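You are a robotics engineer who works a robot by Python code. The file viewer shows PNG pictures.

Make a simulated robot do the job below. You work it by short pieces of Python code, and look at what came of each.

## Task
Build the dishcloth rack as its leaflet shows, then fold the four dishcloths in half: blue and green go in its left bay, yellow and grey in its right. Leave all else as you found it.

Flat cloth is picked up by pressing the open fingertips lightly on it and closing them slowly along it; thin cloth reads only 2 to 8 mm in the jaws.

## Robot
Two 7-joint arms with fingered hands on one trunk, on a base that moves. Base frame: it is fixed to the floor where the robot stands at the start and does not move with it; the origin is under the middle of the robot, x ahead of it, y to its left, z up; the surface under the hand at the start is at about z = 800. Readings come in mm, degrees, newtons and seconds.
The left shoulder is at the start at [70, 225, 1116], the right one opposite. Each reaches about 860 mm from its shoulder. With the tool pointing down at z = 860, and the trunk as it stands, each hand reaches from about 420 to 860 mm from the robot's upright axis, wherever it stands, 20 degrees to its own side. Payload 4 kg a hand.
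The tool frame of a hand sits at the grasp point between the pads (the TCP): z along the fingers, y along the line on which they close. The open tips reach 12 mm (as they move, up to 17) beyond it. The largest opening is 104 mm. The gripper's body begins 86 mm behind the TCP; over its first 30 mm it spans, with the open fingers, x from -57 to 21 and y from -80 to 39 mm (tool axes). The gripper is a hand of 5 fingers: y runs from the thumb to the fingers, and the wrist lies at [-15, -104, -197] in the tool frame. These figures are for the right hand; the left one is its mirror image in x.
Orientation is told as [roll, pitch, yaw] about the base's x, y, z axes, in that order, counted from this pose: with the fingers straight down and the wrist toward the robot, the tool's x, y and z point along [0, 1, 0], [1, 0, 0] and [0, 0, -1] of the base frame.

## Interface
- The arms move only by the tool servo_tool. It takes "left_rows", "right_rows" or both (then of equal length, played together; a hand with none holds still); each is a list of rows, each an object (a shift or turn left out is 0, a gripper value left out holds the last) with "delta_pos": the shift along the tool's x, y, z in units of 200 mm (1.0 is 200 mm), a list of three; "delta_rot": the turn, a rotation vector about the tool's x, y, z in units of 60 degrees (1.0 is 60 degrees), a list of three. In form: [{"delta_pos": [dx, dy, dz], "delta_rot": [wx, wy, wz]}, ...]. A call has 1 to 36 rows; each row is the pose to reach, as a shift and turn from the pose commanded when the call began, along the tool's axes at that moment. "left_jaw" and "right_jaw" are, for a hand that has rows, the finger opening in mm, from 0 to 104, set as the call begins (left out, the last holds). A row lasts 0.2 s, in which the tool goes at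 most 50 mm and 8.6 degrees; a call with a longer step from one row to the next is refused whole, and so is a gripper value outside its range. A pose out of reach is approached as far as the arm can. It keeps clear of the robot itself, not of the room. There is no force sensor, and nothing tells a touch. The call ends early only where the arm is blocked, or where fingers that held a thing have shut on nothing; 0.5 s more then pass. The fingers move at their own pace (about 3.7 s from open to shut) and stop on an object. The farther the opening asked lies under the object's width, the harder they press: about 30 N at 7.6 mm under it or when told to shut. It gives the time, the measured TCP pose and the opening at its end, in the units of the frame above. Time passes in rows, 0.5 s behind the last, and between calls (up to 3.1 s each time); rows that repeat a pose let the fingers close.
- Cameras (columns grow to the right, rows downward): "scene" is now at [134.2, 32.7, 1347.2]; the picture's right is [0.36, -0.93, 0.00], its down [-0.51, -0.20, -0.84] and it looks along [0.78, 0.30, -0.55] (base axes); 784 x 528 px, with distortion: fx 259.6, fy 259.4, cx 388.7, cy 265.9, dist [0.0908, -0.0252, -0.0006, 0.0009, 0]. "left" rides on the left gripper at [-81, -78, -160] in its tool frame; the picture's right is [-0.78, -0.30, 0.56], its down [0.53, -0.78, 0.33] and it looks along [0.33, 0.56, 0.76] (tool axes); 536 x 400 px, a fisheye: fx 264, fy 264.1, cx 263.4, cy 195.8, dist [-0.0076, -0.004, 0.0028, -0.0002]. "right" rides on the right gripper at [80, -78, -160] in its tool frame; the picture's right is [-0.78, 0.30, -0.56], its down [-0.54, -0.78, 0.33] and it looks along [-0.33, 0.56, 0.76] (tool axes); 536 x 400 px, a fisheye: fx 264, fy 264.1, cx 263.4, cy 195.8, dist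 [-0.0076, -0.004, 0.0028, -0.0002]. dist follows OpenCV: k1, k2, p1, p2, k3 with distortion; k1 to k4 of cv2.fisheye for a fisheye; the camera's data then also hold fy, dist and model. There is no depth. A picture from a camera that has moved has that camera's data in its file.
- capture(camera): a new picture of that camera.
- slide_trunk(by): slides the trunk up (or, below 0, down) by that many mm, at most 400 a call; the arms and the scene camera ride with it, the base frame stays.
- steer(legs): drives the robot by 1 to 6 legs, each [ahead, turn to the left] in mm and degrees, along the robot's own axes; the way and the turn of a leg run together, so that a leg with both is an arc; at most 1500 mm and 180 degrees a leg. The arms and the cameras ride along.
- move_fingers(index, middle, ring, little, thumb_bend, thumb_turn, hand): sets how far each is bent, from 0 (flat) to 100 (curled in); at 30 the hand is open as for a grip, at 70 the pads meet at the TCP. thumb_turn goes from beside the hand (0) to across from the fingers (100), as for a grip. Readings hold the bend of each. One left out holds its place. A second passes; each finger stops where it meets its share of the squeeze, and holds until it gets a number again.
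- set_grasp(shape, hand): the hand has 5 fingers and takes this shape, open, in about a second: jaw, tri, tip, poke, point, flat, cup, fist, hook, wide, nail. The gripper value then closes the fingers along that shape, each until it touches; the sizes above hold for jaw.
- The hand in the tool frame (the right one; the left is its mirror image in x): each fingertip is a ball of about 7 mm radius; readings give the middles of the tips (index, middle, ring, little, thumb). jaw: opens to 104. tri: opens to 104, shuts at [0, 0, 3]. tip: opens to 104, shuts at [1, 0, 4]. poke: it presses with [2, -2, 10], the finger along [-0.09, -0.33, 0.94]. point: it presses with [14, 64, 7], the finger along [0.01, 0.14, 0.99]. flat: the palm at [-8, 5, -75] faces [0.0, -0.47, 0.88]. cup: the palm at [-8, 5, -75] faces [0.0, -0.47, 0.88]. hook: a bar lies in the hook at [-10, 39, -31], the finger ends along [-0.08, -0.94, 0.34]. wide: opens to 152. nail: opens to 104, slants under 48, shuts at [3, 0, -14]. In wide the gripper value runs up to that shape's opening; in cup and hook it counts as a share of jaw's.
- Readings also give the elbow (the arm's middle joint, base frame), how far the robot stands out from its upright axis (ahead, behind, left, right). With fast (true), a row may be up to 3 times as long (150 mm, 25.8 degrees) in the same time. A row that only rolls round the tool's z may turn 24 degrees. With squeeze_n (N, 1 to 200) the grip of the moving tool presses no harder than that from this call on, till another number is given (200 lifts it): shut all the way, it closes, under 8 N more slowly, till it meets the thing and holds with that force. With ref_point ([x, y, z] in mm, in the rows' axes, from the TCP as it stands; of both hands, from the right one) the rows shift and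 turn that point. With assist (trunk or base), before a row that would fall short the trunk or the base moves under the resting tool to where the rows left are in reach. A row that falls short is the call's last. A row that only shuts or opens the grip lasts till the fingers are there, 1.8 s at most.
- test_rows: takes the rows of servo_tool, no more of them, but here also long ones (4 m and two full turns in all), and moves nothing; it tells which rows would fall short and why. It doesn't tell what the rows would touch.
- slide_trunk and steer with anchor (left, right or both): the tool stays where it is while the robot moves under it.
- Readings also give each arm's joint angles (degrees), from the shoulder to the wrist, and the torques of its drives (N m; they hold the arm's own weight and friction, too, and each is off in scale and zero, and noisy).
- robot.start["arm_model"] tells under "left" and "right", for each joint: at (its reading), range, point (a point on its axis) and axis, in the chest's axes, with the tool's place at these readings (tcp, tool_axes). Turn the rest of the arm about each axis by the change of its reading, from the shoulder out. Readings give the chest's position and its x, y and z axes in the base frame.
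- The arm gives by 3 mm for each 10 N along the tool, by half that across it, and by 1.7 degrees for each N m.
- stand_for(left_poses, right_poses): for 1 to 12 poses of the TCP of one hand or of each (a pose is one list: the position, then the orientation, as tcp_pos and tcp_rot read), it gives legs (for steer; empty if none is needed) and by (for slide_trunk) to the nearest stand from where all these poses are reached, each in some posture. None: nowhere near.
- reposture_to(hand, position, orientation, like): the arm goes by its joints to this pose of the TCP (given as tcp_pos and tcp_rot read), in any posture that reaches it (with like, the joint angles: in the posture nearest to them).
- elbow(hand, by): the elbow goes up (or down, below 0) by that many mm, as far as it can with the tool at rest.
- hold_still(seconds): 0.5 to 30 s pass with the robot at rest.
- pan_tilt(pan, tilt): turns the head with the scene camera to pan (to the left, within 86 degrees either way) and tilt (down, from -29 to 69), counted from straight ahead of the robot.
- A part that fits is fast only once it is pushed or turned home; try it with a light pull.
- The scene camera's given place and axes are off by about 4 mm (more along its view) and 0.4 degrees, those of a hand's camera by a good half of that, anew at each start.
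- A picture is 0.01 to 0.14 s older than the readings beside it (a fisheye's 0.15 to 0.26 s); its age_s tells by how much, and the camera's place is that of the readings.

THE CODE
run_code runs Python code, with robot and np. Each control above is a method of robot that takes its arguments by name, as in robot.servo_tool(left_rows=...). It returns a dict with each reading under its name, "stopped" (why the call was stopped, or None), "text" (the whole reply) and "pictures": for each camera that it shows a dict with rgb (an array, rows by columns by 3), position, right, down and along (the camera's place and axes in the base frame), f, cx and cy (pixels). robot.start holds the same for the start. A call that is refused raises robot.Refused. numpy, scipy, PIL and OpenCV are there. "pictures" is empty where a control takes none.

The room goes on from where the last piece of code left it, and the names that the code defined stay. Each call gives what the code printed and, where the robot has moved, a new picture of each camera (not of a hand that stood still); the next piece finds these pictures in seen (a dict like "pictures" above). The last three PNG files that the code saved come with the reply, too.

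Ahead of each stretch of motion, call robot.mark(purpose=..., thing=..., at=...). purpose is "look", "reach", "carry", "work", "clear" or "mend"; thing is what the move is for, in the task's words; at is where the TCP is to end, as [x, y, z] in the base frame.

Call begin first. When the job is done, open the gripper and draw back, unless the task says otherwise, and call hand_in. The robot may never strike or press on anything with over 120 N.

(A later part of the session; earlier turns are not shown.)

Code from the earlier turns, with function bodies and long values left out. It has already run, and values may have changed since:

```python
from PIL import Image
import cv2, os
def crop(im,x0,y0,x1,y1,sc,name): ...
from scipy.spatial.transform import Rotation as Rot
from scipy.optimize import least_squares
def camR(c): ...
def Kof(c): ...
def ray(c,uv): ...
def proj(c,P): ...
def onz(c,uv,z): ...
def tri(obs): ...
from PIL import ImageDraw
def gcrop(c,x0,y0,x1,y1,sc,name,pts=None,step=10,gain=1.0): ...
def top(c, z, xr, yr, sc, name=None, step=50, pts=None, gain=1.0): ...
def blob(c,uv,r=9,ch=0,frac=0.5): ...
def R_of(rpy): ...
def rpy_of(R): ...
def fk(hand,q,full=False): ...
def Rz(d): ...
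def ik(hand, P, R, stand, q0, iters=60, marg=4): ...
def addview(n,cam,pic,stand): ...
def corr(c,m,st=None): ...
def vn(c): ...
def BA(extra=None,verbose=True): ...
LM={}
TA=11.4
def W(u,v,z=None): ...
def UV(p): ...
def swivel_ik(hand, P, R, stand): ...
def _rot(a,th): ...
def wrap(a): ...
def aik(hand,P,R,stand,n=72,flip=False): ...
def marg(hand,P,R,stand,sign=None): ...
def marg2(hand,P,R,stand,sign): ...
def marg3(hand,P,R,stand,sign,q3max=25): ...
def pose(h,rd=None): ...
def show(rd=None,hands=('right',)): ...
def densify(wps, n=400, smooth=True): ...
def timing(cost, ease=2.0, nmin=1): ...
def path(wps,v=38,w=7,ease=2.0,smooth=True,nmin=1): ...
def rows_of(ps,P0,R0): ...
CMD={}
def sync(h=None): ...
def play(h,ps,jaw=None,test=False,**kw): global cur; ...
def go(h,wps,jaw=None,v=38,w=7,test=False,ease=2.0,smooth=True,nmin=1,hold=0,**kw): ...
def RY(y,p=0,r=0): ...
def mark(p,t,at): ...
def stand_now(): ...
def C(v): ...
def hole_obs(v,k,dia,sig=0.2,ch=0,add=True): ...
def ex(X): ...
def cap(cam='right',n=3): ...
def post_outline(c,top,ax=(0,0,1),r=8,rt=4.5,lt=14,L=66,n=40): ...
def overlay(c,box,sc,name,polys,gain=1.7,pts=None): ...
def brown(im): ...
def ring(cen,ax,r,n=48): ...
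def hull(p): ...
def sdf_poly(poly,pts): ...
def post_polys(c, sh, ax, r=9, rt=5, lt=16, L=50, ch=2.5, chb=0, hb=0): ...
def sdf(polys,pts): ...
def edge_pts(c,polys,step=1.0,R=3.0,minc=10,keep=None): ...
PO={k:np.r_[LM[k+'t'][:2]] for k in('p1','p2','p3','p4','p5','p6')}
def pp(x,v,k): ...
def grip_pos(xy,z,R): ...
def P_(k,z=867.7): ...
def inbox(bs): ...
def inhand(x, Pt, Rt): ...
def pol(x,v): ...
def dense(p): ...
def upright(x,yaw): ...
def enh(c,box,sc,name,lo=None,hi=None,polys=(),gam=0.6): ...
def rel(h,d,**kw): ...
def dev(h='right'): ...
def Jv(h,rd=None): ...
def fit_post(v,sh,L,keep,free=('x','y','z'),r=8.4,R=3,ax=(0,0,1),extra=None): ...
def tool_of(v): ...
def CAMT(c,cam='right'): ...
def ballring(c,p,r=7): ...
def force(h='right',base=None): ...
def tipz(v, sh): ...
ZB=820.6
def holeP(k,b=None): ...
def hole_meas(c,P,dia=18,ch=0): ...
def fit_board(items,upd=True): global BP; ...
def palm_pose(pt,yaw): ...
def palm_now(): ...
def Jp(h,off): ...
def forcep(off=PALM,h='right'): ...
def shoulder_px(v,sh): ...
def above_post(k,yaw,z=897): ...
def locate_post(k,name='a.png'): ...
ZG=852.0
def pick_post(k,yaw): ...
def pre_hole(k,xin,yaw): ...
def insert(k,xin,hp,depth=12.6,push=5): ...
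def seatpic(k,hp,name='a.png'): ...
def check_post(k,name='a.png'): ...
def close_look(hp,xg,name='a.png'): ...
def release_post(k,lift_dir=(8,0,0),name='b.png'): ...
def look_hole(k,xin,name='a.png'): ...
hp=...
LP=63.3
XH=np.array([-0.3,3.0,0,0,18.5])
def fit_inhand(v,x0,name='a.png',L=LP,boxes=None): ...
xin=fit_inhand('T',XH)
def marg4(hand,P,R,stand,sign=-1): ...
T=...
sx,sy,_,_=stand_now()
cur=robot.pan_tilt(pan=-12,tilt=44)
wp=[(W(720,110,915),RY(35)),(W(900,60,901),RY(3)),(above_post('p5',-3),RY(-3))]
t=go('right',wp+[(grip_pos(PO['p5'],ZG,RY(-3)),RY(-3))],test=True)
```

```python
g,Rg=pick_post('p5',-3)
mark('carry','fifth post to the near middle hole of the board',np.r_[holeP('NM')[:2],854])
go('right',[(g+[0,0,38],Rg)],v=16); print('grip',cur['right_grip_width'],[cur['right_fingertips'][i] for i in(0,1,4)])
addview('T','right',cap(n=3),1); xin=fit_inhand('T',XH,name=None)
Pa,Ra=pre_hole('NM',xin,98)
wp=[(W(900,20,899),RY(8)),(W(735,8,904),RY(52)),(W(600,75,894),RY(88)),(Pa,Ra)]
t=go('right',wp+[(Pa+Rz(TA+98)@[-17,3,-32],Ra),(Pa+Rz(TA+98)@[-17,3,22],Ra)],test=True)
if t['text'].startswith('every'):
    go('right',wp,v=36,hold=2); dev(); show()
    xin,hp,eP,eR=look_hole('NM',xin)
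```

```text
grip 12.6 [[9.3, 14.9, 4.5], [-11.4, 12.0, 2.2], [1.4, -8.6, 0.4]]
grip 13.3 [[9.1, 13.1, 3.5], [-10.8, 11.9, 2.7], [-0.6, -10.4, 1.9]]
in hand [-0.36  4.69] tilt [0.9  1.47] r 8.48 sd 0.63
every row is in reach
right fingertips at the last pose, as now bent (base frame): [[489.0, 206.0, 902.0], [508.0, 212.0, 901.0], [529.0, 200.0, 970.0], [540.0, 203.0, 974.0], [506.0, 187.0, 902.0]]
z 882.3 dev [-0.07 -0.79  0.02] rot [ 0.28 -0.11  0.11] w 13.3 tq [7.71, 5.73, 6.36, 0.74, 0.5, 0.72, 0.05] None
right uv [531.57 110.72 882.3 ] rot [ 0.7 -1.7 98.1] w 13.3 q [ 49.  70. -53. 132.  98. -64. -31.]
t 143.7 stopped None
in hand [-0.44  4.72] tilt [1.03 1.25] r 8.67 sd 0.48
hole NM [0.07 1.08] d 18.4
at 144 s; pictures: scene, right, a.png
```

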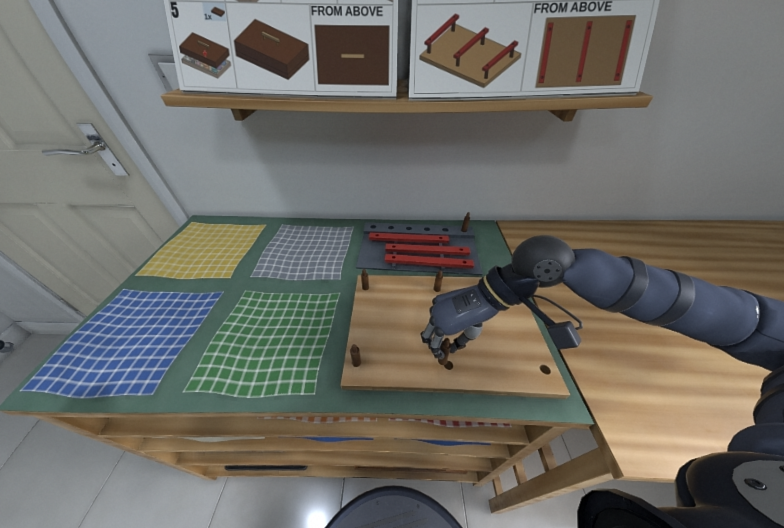

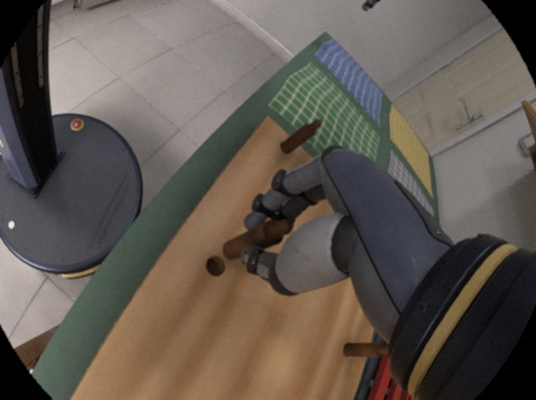

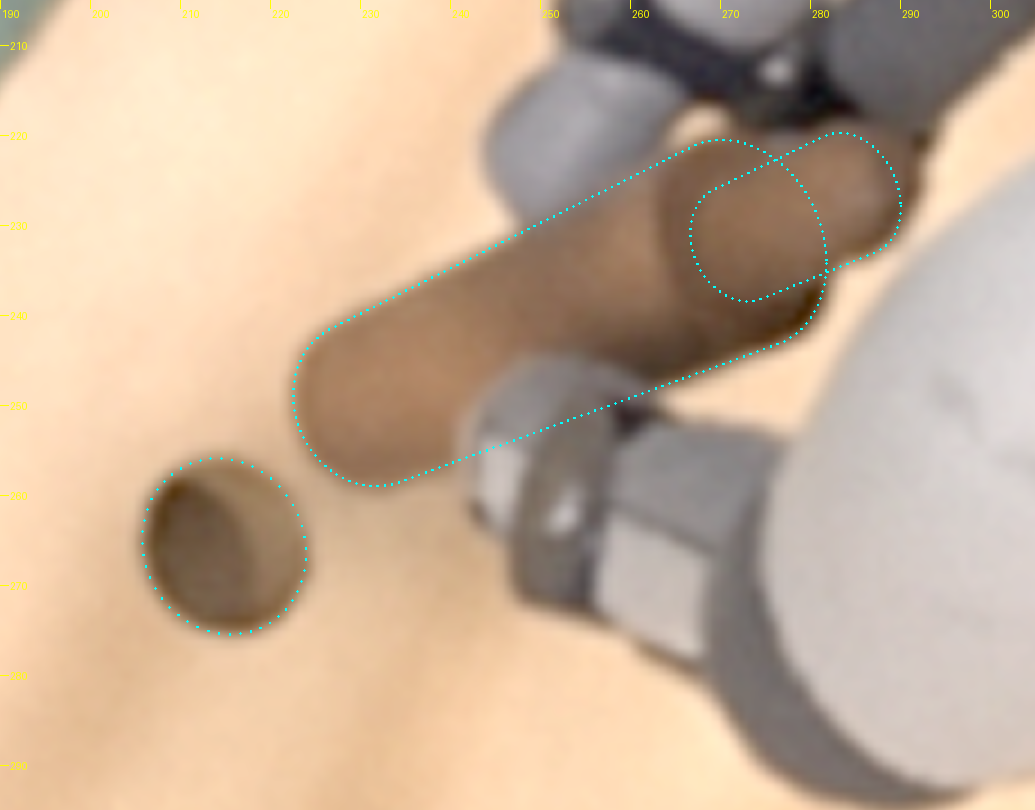

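```python
ov=insert('NM',xin,hp,depth=13.2,push=4)
if ov is not False:
    release_post('NM',lift_dir=(12,-3,0))
    mark('reach','sixth post of the dishcloth rack',grip_pos(PO['p6'],ZG,RY(-8)))
    wp=[(W(720,30,914),RY(48)),(W(900,-8,901),RY(2)),(above_post('p6',-8),RY(-8))]
    go('right',wp,v=38,hold=2); dev(); show(); locate_post('p6')
else: seatpic('NM',hp)
```

```text
shift [  1.81 -15.79 -14.24] axis [-0.   -0.01  1.  ]
z 863.9 dev [ 0.82  0.1  -0.14] rot [ 0.25 -0.01  0.01] w 13.7 tq [7.05, 5.61, 6.26, 1.03, 0.49, 0.46, 0.1] None
z 852.7 dev [ 0.12 -0.3   1.86] rot [ 0.38 -0.07  0.11] w 13.7 tq [5.57, 6.64, 5.29, 0.8, 0.13, 0.18, 0.0] None
depth reached 15.341027348163948
z 904.0 dev [-0.04 -0.73 -0.  ] rot [ 0.25 -0.01  0.11] w 32.4 tq [8.51, 5.1, 6.61, 0.25, 0.46, 0.56, 0.14] None
NM shoulder z 871.2 off [-0.47 -0.04] sd 0.33
z 897.0 dev [-0.33  0.01  0.  ] rot [ 0.31 -0.08  0.1 ] w 32.4 tq [18.43, 2.43, 4.77, 3.29, -0.48, 0.8, 0.13] None
right uv [981.77 -17.19 897.  ] rot [ 0.3 -0.1 -7.9] w 32.4 q [ 75.  33. -55.  46.  45. -66.  30.]
t 153.8 stopped None
p6 moved [-0.25 -1.3 ] sd 0.49035844505742276
at 154 s; pictures: scene, right, b.png, a.png
```

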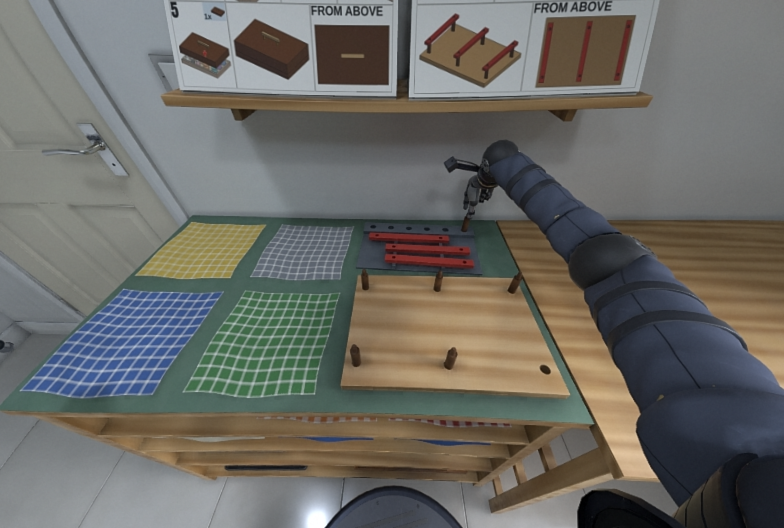

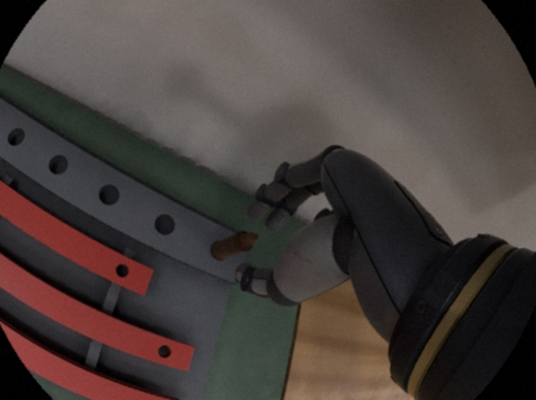

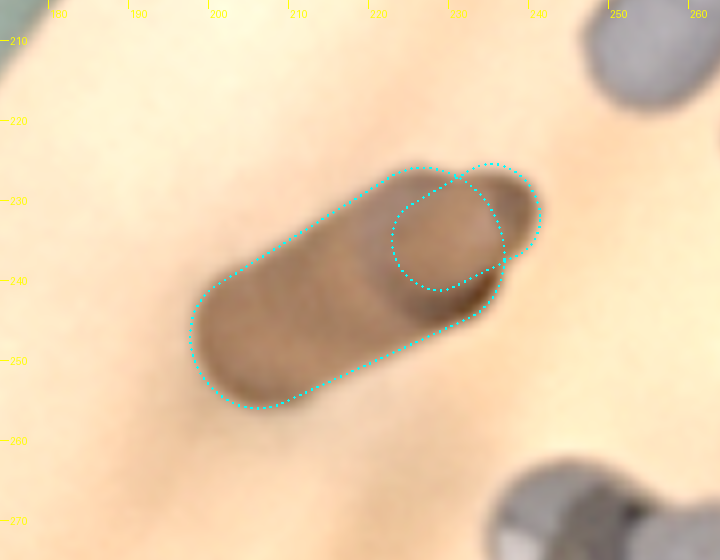

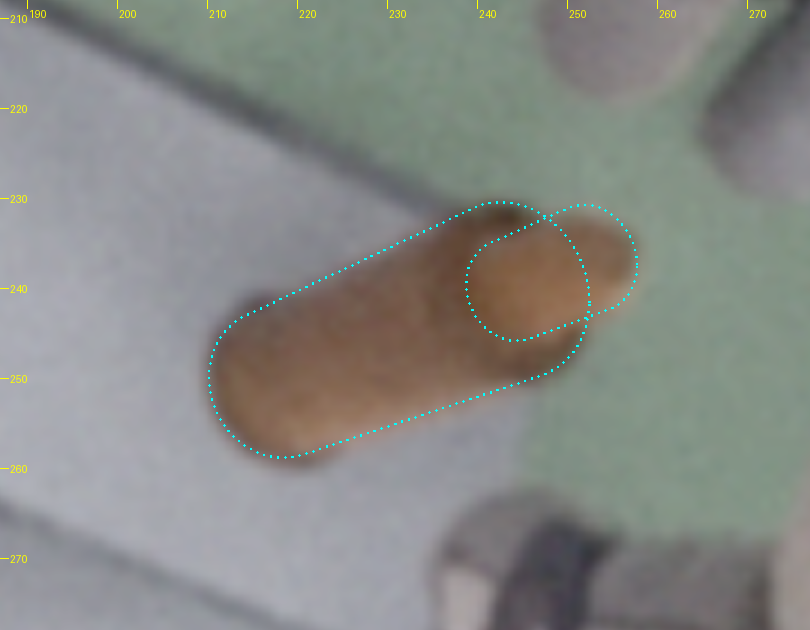

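```python
g,Rg=pick_post('p6',-8)
mark('carry','sixth post to the near right hole of the board',np.r_[holeP('NR')[:2],854])
go('right',[(g+[0,0,38],Rg)],v=16); print('grip',cur['right_grip_width'],[cur['right_fingertips'][i] for i in(0,1,4)])
addview('T','right',cap(n=3),1); xin=fit_inhand('T',XH,name=None)
for yaw in(70,90,55):
    Pa,Ra=pre_hole('NR',xin,yaw)
    wp=[(W(900,-12,899),RY(2)),(W(735,-5,904),RY(yaw*0.5)),(W(600,-48,896),RY(yaw*0.9)),(Pa,Ra)]
    t=go('right',wp+[(Pa+Rz(TA+yaw)@[-17,3,-32],Ra),(Pa+Rz(TA+yaw)@[-17,3,22],Ra)],test=True)
    if t['text'].startswith('every'):
        go('right',wp,v=36,hold=2); dev(); show()
        xin,hp,eP,eR=look_hole('NR',xin); break
```

```text
grip 10.4 [[8.8, 11.0, 3.6], [-9.5, 11.7, 3.3], [-0.1, -11.8, 2.4]]
grip 10.1 [[8.8, 11.0, 3.6], [-8.8, 11.7, 4.6], [-0.3, -12.9, 3.1]]
in hand [-1.89  3.8 ] tilt [-0.12  2.04] r 8.42 sd 0.37
every row is in reach
right fingertips at the last pose, as now bent (base frame): [[527.0, 30.0, 901.0], [545.0, 27.0, 901.0], [557.0, 5.0, 970.0], [569.0, 2.0, 974.0], [532.0, 3.0, 901.0]]
z 881.9 dev [ 0.28 -0.36 -0.36] rot [ 0.07  0.01 -0.1 ] w 11.9 tq [1.1, 6.83, 6.45, -0.74, 0.36, 0.28, 0.11] None
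right uv [535.44 -74.5  881.9 ] rot [-0.1 -2.1 69.9] w 11.9 q [ 50. 113. -70. 131. 126. -40. -58.]
t 161.3 stopped None
in hand [-1.68  3.17] tilt [1.54 0.81] r 8.62 sd 0.48
hole NR [0.89 0.18] d 17.2
at 161 s; pictures: scene, right, a.png
```

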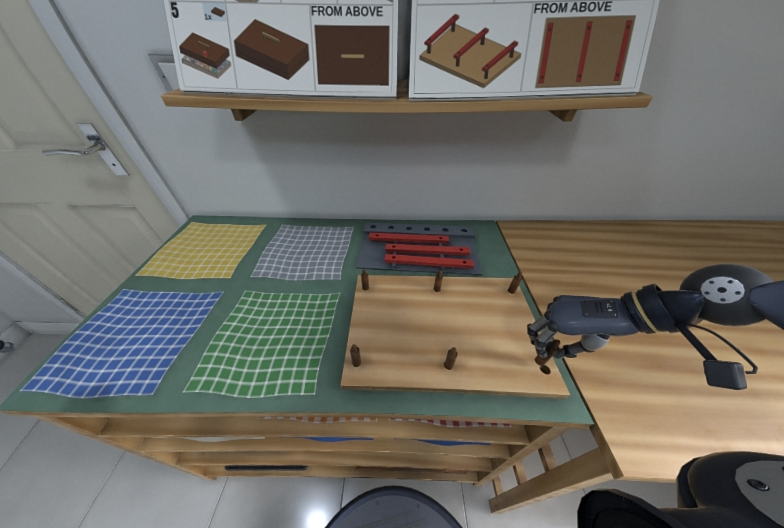

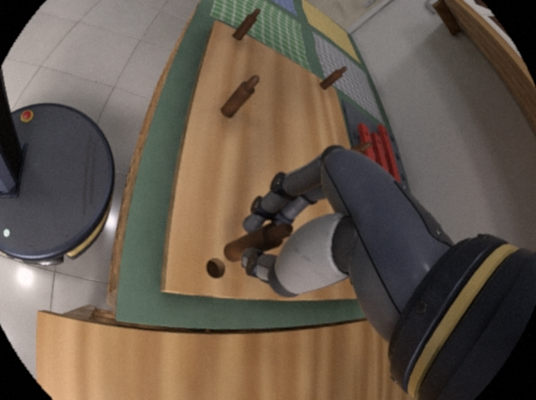

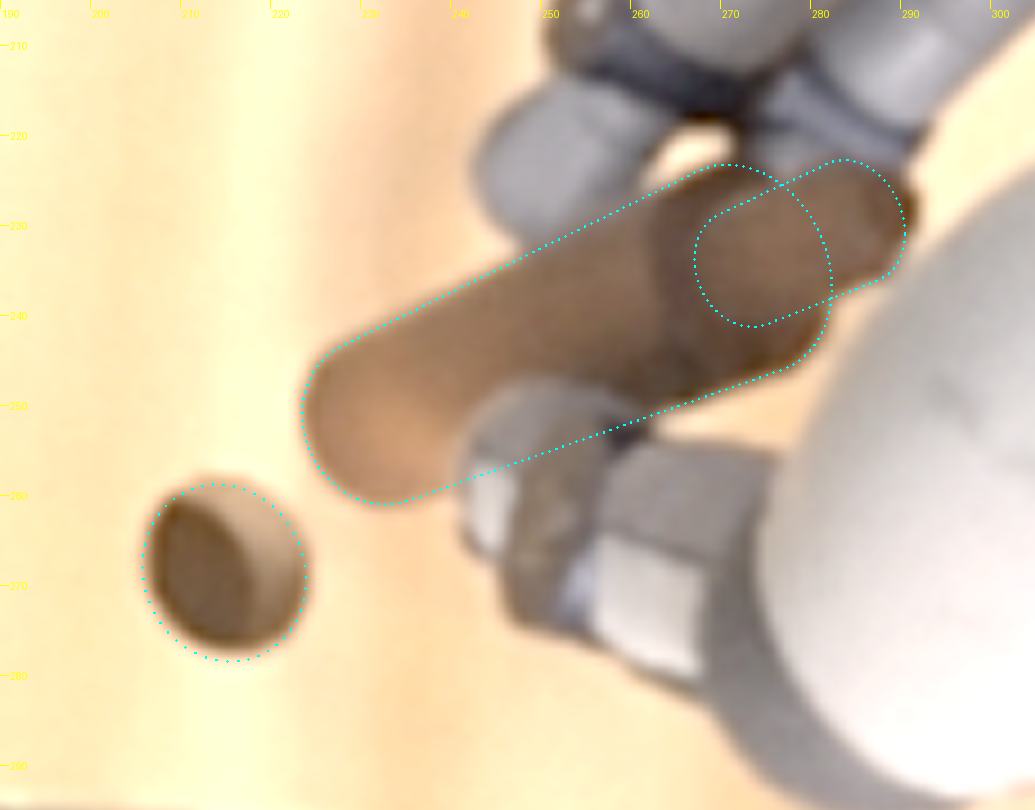

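```python
hp=onz(C('T'),np.array([215.1,267.8]),ZB)
ov=insert('NR',xin,hp,depth=13.2,push=4)
if ov is not False: release_post('NR',lift_dir=(12,0,0))
else: seatpic('NR',hp)
```

```text
shift [ -6.8  -15.28 -13.84] axis [-0.03 -0.02  1.  ]
z 865.6 dev [ 0.48 -0.19  1.18] rot [ 0.08  0.11 -0.2 ] w 12.2 tq [0.0, 7.02, 5.01, 0.13, 0.14, 0.11, 0.07] None
z 852.7 dev [0.58 0.21 1.48] rot [ 0.05 -0.09 -0.1 ] w 12.2 tq [-0.05, 7.54, 4.0, 0.17, 0.08, -0.26, 0.05] None
depth reached 15.720828202657685
z 904.2 dev [ 0.41 -0.66  0.2 ] rot [ 0.08  0.11 -0.1 ] w 34.6 tq [1.78, 6.48, 6.68, -1.06, 0.58, 0.35, 0.12] None
NR shoulder z 871.5 off [0.17 0.64] sd 0.34
at 167 s; pictures: scene, right, b.png
```

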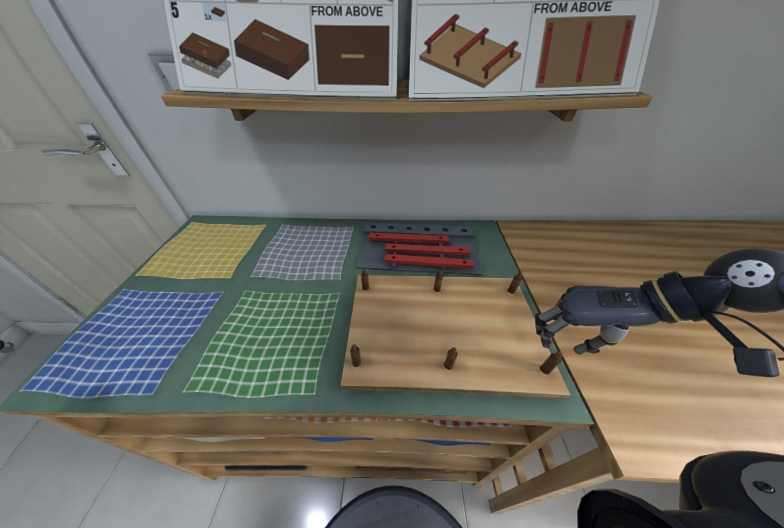

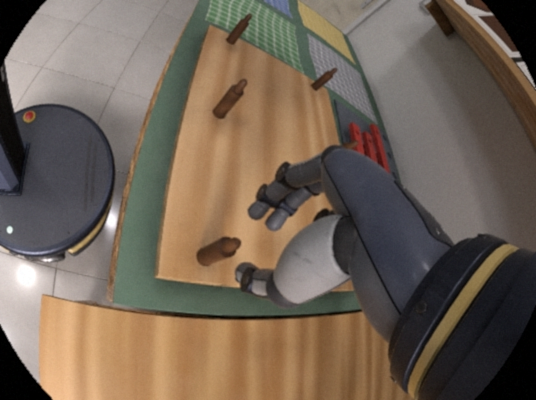

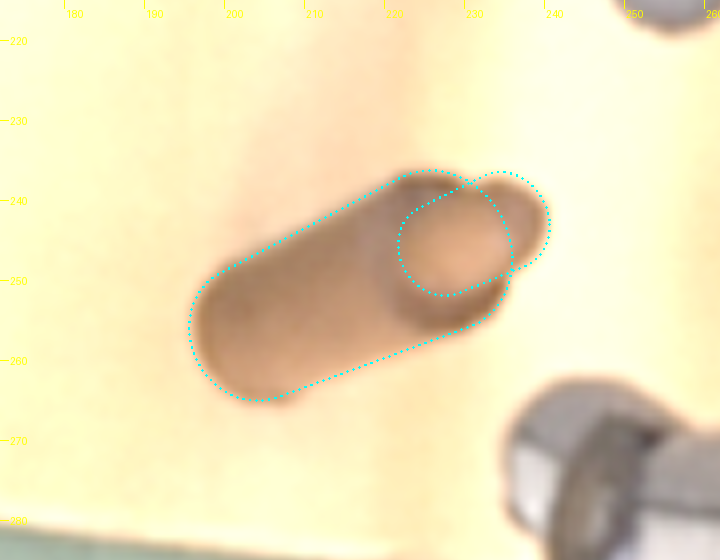

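```python
def topuv(c,z,ur,vr,sc,name=None,step=10,polys=(),gain=1.0):
    H=int((ur[1]-ur[0])*sc); Wd=int((vr[1]-vr[0])*sc)
    U,V=np.meshgrid(ur[1]-np.arange(H)/sc,vr[1]-np.arange(Wd)/sc,indexing='ij')
    Pw=np.stack([U.ravel(),V.ravel(),np.full(U.size,z)],1)@Rz(TA).T
    uv=proj(c,Pw).reshape(H,Wd,2).astype(np.float32)
    o=np.clip(cv2.remap(c['rgb'],uv[...,0],uv[...,1],cv2.INTER_CUBIC)*float(gain),0,255).astype(np.uint8)
    if name is None and step==0: return o
    I=Image.fromarray(o); d=ImageDraw.Draw(I)
    if step:
        for x in range(int(np.ceil(ur[0]/step)*step),int(ur[1]),step):
            r_=(ur[1]-x)*sc; d.line([(0,r_),(10,r_)],fill=(255,255,0)); d.text((12,r_-5),str(x),fill=(255,255,0))
            for y in range(int(np.ceil(vr[0]/step)*step),int(vr[1]),step):
                q=(vr[1]-y)*sc; d.point([(q,r_),(q+1,r_),(q,r_+1),(q+1,r_+1)],fill=(255,0,255))
        for y in range(int(np.ceil(vr[0]/step)*step),int(vr[1]),step):
            q=(vr[1]-y)*sc; d.line([(q,0),(q,10)],fill=(255,255,0)); d.text((q+2,12),str(y),fill=(255,255,0))
    for p in polys:
        q=np.array([UV(a) for a in p]); d.line([((vr[1]-a[1])*sc,(ur[1]-a[0])*sc) for a in np.vstack([q,q[:1]])],fill=(0,255,255))
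    if name: I.save(name)
    return I
topuv(C('R7'),826.7,(800,1000),(-30,310),3.6,'a.png',step=20,gain=1.6)
topuv(C('R2'),826.7,(800,1000),(-30,310),3.6,'b.png',step=20,gain=1.6)
addview('S6','scene',cap('scene',4),2); gcrop(C('S6'),350,215,490,280,9,'c.png',gain=1.5)
for k in('r1L','r1R','r2L','r2R','r3L','r3R'): print(k,UV(LM[k]))
```

```text
r1L [845.   211.22 826.92]
r1R [828.29  11.82 826.92]
r2L [894.13 211.4  826.86]
r2R [882.66  11.42 826.92]
r3L [948.39 264.21 826.96]
r3R [937.92  64.78 826.92]
at 167 s; pictures: a.png, b.png, c.png
```

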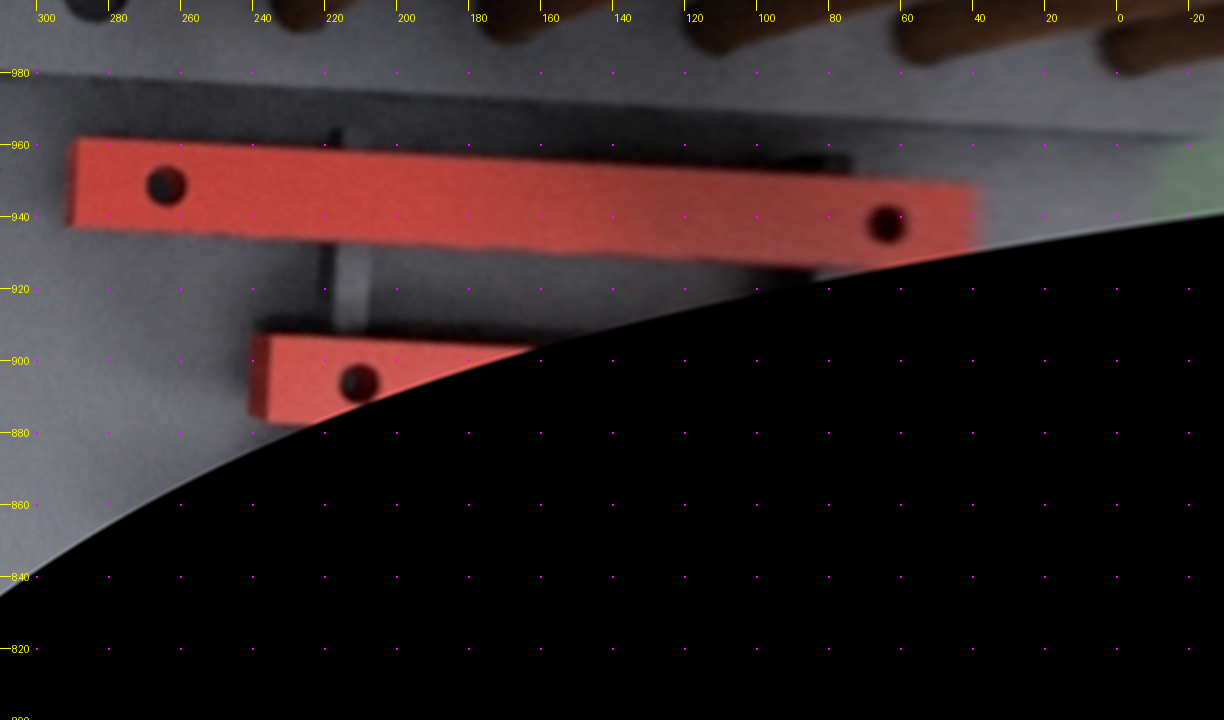

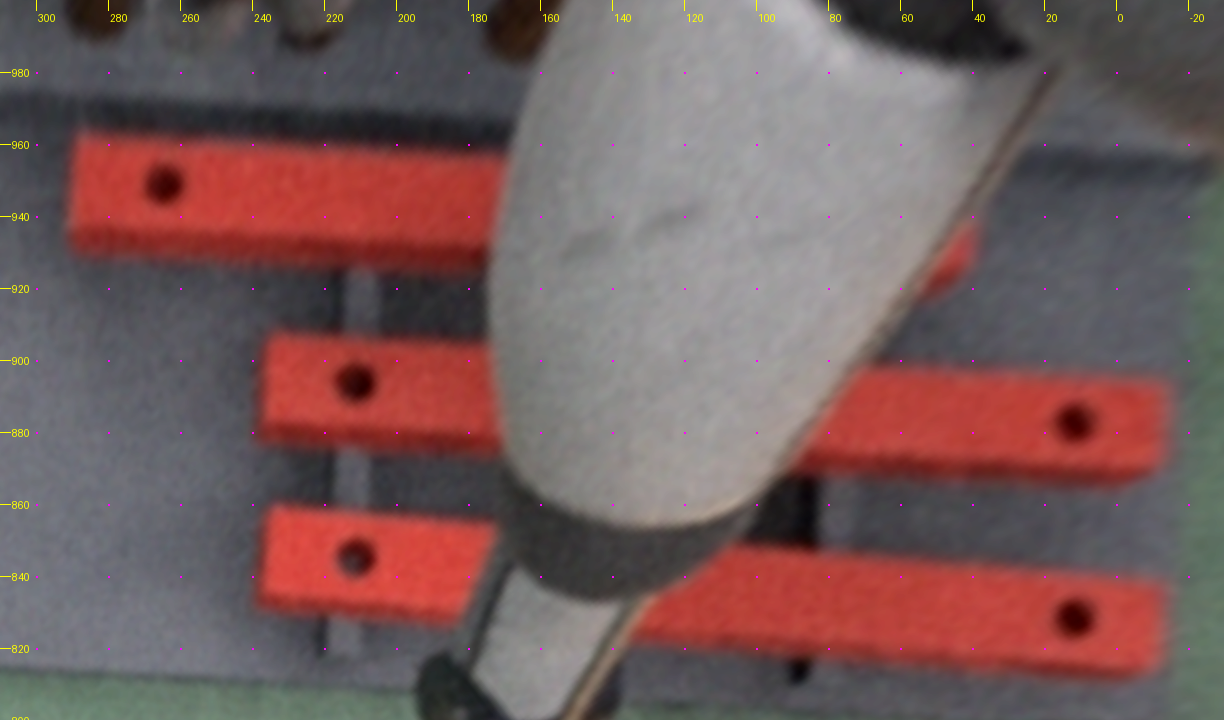

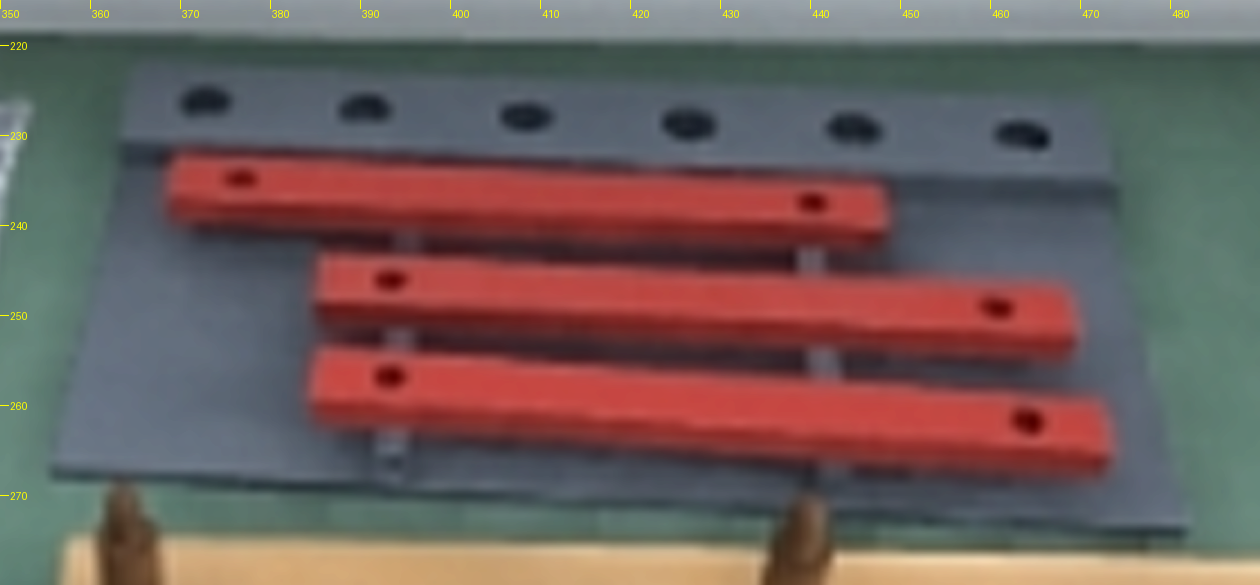

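```python
ZR=826.9
RAIL={k:[LM[k+'L'].copy(),LM[k+'R'].copy()] for k in('r1','r2','r3')}
def rail_grip(k,z=824.0):
    a,b=RAIL[k]; d=UV(a-b); yaw=np.degrees(np.arctan2(d[1],d[0]))-90; R=RY(yaw)
    p=(a+b)/2-R@np.array([-0.2,0.5,0]); p[2]=z; return p,R,yaw
def locate_rail(k,name='a.png'):
    addview('T','right',cap(n=3),2); c=C('T'); new=[]
    for P in RAIL[k]:
        p,d=hole_meas(c,np.r_[P[:2],ZR],10.6); print(k,(p-P)[:2],'d %.1f'%d,proj(c,p)); new.append(p if 9<d<12 and np.linalg.norm((p-P)[:2])<4 else P)
    RAIL[k]=new; print('span',np.linalg.norm(new[0]-new[1]))
    if name: gcrop(c,60,130,400,400,3,name,pts=proj(c,np.array(new)),gain=1.5,step=20)
g,Rg,yaw=rail_grip('r1'); print(UV(g),yaw)
mark('reach','first rail of the dishcloth rack',g)
wp=[(W(700,0,914),RY(32)),(W(810,95,900),RY(0)),(g+[0,0,30],Rg)]
t=go('right',wp+[(g,Rg)],test=True)
if t['text'].startswith('every'):
    go('right',wp,jaw=38,v=36,hold=2); dev(); show(); locate_rail('r1')
```

```text
[836.16 111.77 824.  ] -4.791352130593296
every row is in reach
right fingertips at the last pose, as now bent (base frame): [[821.0, 286.0, 820.0], [823.0, 268.0, 820.0], [794.0, 249.0, 880.0], [794.0, 238.0, 886.0], [774.0, 272.0, 821.0]]
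z 853.7 dev [-0.38 -0.03 -0.3 ] rot [ 0.12 -0.19 -0.01] w 37.4 tq [15.38, 3.01, 6.87, 2.99, -0.76, 0.48, 0.08] None
right uv [835.79 111.81 853.7 ] rot [ 0.1 -0.2 -4.8] w 37.4 q [ 57.  37. -53.  91.  32. -85.  57.]
t 170.2 stopped None
r1 [-0.13 -0.3 ] d 10.9 [132.95 181.92]
r1 [3.55 2.25] d 26.0 [323.12 288.63]
span 199.81458621809048
at 170 s; pictures: scene, right, a.png
```

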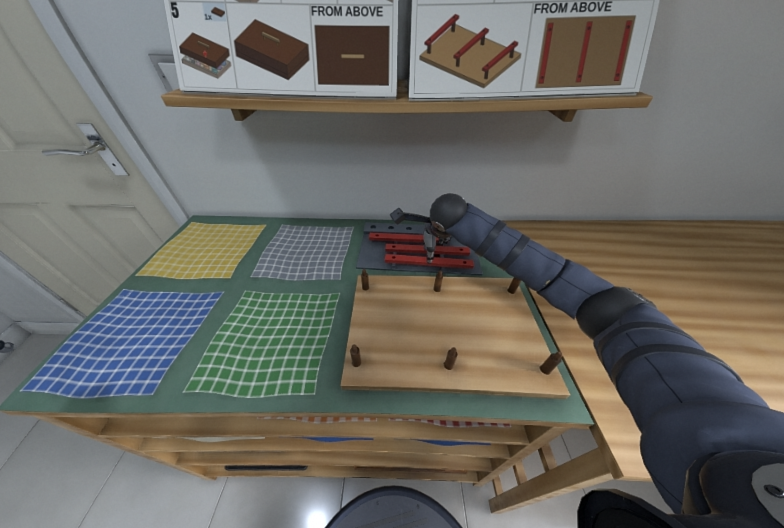

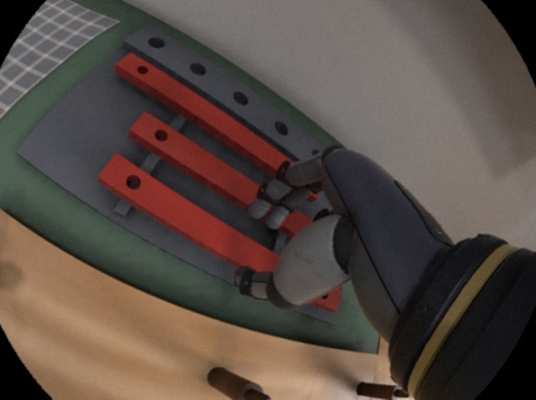

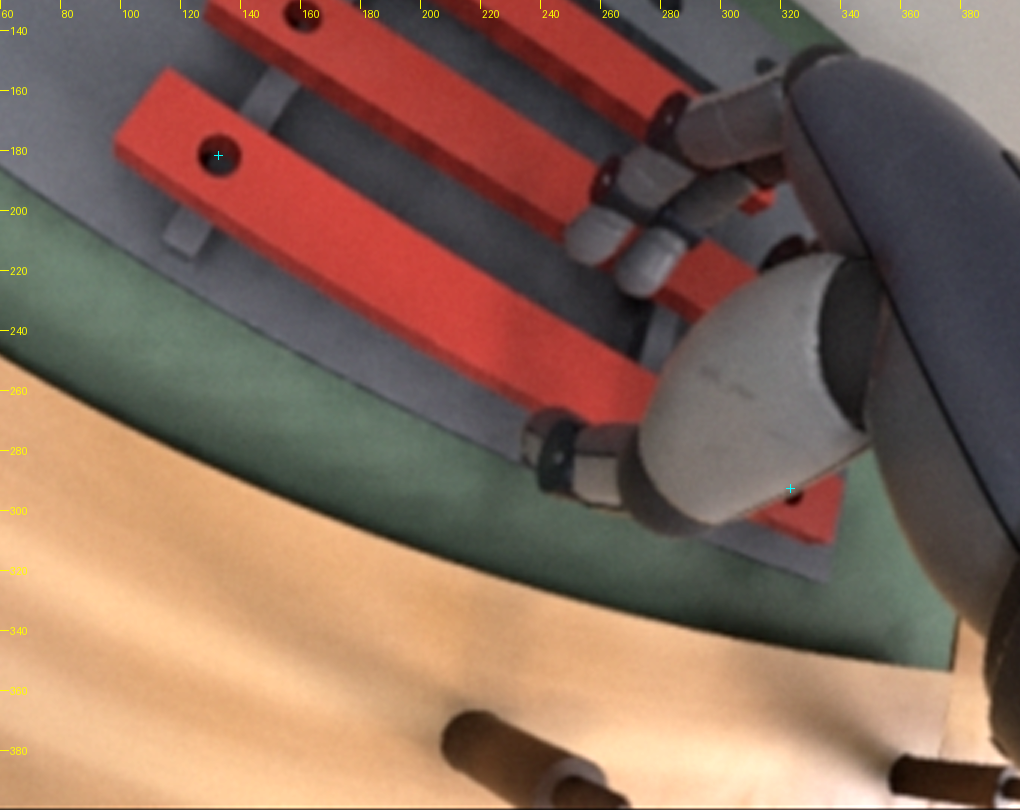

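```python
def pick_rail(k):
    g,Rg,yaw=rail_grip(k)
    go('right',[(g,Rg)],v=12); dev()
    play('right',[CMD['right']],jaw=19); print('grip',cur['right_grip_width'],[cur['right_fingertips'][i] for i in(0,1,4)])
    return g,Rg,yaw
g,Rg,yaw=pick_rail('r1')
addview('Tg','right',cap(n=3),2)
mark('carry','first rail onto the right pair of posts',np.r_[(holeP('FR')+holeP('NR'))[:2]/2,882])
go('right',[(g+[0,0,45],Rg)],v=16,hold=1); dev(); print('grip',cur['right_grip_width'],[cur['right_fingertips'][i] for i in(0,1,4)])
addview('T','right',cap(n=3),2)
gcrop(C('Tg'),80,120,400,340,3.4,'a.png',gain=1.5,step=20); gcrop(C('T'),80,120,400,340,3.4,'b.png',gain=1.5,step=20)
```

```text
z 828.4 dev [-0.01  0.02  4.4 ] rot [ 0.28 -0.67 -0.06] w 37.8 tq [12.03, 3.21, 4.97, 1.96, -0.2, 0.17, 0.1] None
grip 20.9 [[8.1, 15.8, 4.2], [-9.2, 16.2, 3.5], [-0.5, -18.7, 1.7]]
z 869.3 dev [0.49 0.12 0.3 ] rot [ 0.12 -0.19  0.04] w 19.8 tq [15.88, 2.26, 7.15, 2.48, -0.76, 0.51, 0.13] None
grip 19.8 [[9.2, 16.3, 4.3], [-9.2, 16.2, 3.5], [-0.1, -18.3, 2.6]]
at 175 s; pictures: scene, right, a.png, b.png
```

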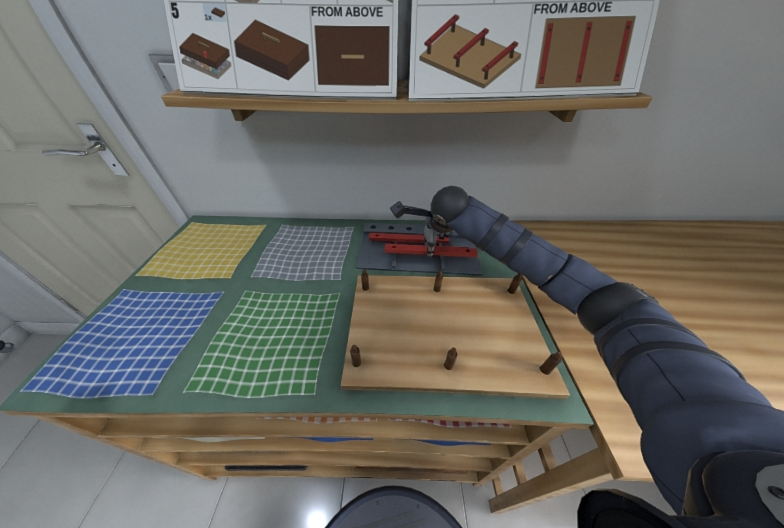

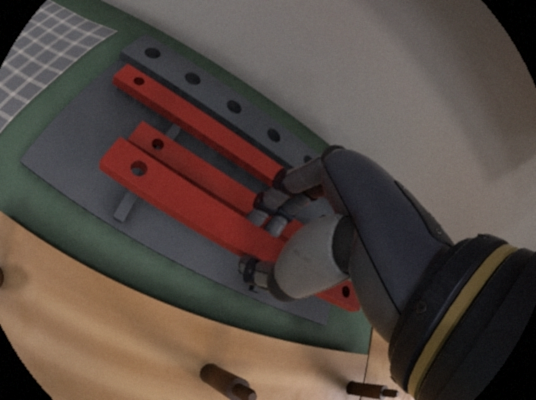

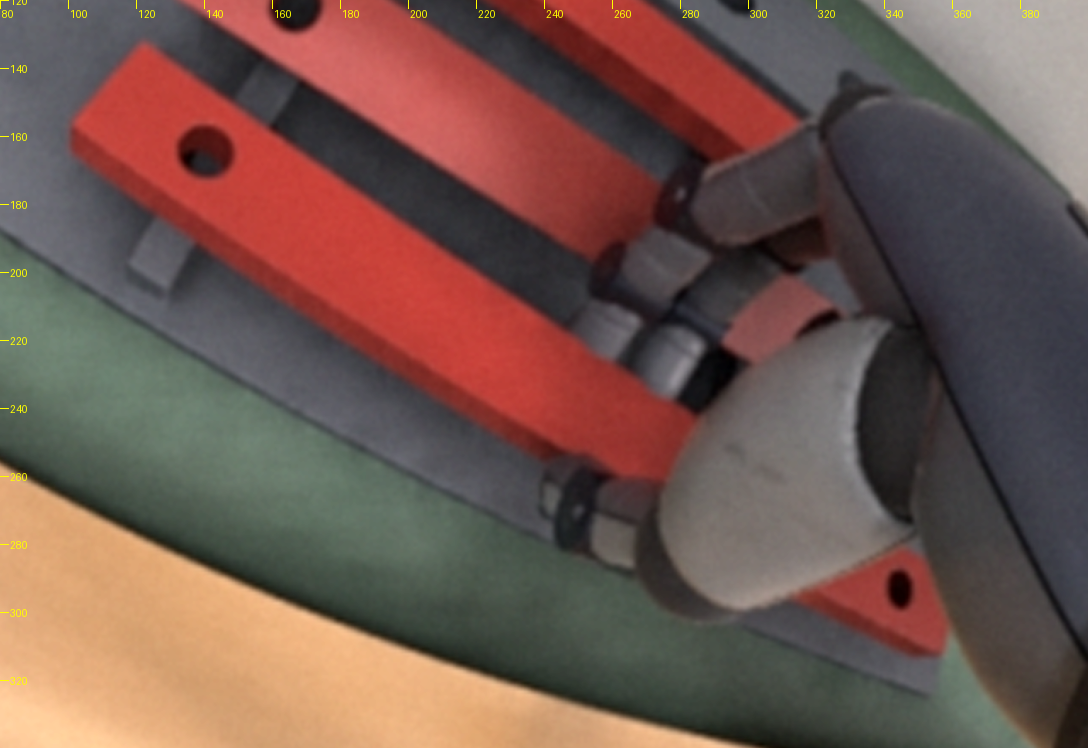

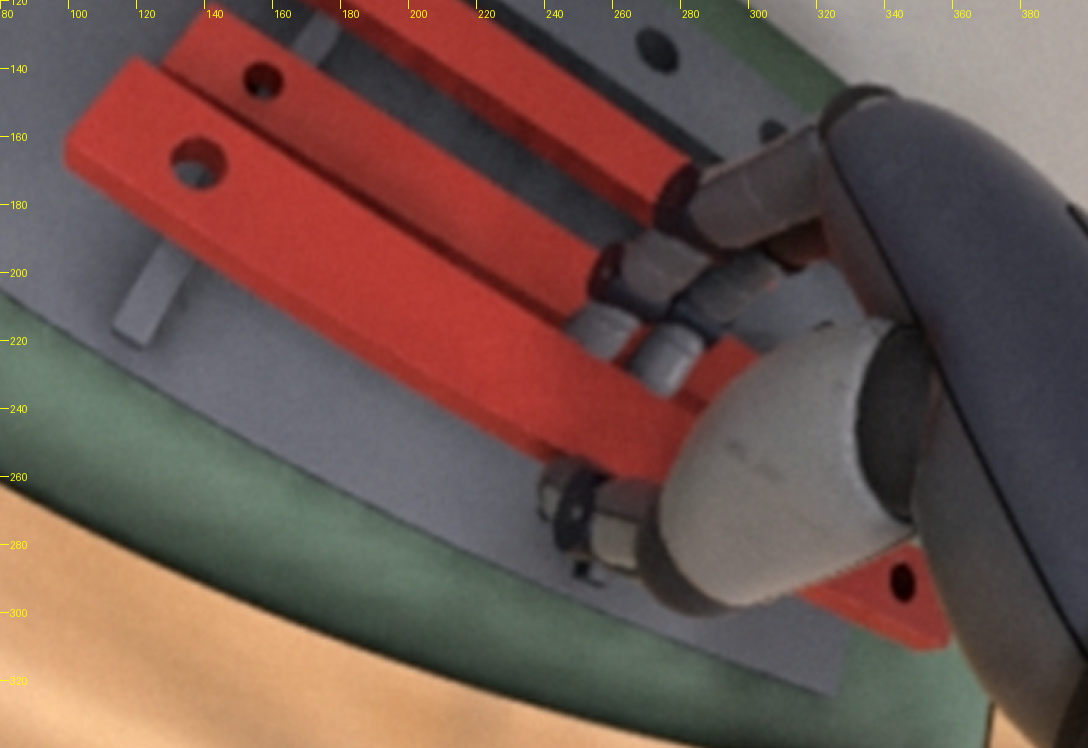

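```python
print('TCP when gripped',tool_of('Tg')[0])
for v in('Tg','T'):
    for k in('r2L','r3L'):
        try: p,d=hole_meas(C(v),LM[k],10.6); print(v,k,(p-LM[k])[:2],d)
        except Exception as ex_: print(v,k,'n/a')
print(fit_post('T',np.r_[holeP('FM')[:2],870.9],50.3,None)[0][:3]-holeP('FM'))
def rail_model(y,T=14.5):
    # y: centre of top face in tool (3), rotvec (3); rail along tool x, up = -z
    Rr=Rot.from_rotvec(y[3:6]).as_matrix(); f=lambda a,b,h:y[:3]+Rr@np.array([a,b,h])
    return Rr,f
def rail_curves(y,c,Pt,Rt,T=14.5):
    Rr,f=rail_model(y); w=lambda p:proj(c,Pt+np.array(p)@Rt.T)
    ts=np.linspace(0,1,60)[:,None]
    seg=lambda a,b:w(f(*a)*(1-ts)+f(*b)*ts)
    cv={'hA':w(ring(f(100,0,0),Rr[:,2],5.35)),'hB':w(ring(f(-100,0,0),Rr[:,2],5.35)),
        'far':seg((125,12.5,0),(-125,12.5,0)),'near':seg((125,-12.5,0),(-125,-12.5,0)),'low':seg((125,-12.5,T),(-125,-12.5,T)),'endA':seg((125,-12.5,0),(125,12.5,0)),'endB':seg((-125,-12.5,0),(-125,12.5,0))}
    return cv
def fit_rail(v,y0,name='a.png'):
    c=C(v); Pt,Rt=tool_of(v); y=np.array(y0,float)
    Rr,f=rail_model(y); ob=[]
    for s_ in(100,-100):
        P=Pt+Rt@f(s_,0,0); uv=proj(c,P); rad=5.3/np.linalg.norm(P-c['position'])*264
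        for it in range(2): uv,ax_,ct=blob(c,uv,r=rad*1.3+(3 if s_>0 else 1.5),ch=0,frac=0.5)
        ob.append((uv,ct))
    def res(y):
        cv=rail_curves(y,c,Pt,Rt); r=[]
        for (uv,ct),k in zip(ob,('hA','hB')):
            h=hull(cv[k]); m=cv2.moments(h.astype(np.float32)); r+=list((np.array([m['m10'],m['m01']])/m['m00']-uv)/0.2)
        return np.r_[r,(y-y0)/[1.0,1.0,0.5,0.02,0.02,0.03]]
    rr=least_squares(res,y,diff_step=None,x_scale=[1,1,1,.01,.01,.01],jac=lambda y:np.stack([(res(y+d)-res(y-d))/(2*np.abs(d).sum()) for d in np.diag([.05,.05,.05,5e-4,5e-4,5e-4])],1)); y=rr.x
    print('rail in hand',y[:3],np.degrees(y[3:]),'res',rr.fun[:4]*0.2)
    if name: overlay(c,(85,120,375,325),4.2,name,list(rail_curves(y,c,Pt,Rt).values()),gain=1.5)
    return y
Pg,Rg_=tool_of('Tg'); cen=Rg_.T@(np.r_[(RAIL['r1'][0]+RAIL['r1'][1])[:2]/2,ZR]-Pg); print(cen)
Y0=np.r_[cen,0,0,0]; yr=fit_rail('Tg',Y0,'a.png'); yr=fit_rail('T',Y0,'b.png')
```

```text
TCP when gripped [797.03 275.58 827.18]
Tg r2L [-5.05 -1.01] 13.039352462904548
Tg r3L [ 0.59 -0.19] 11.066363616051332
T r2L [ 1.29 -0.46] 11.2360879475053
T r3L [0.41 0.11] 10.989106088085471
[ 0.18  0.69 50.29]
[-1.15  0.87  0.28]
rail in hand [-1.13  0.57  0.21] [ 0.   -0.45  1.38] res [ 0.01  0.01 -0.01 -0.01]
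rail in hand [-1.4   0.25  0.28] [ 0.   -0.7   0.06] res [ 0.01 -0.01 -0.01 -0.01]
at 175 s; pictures: a.png, b.png
```

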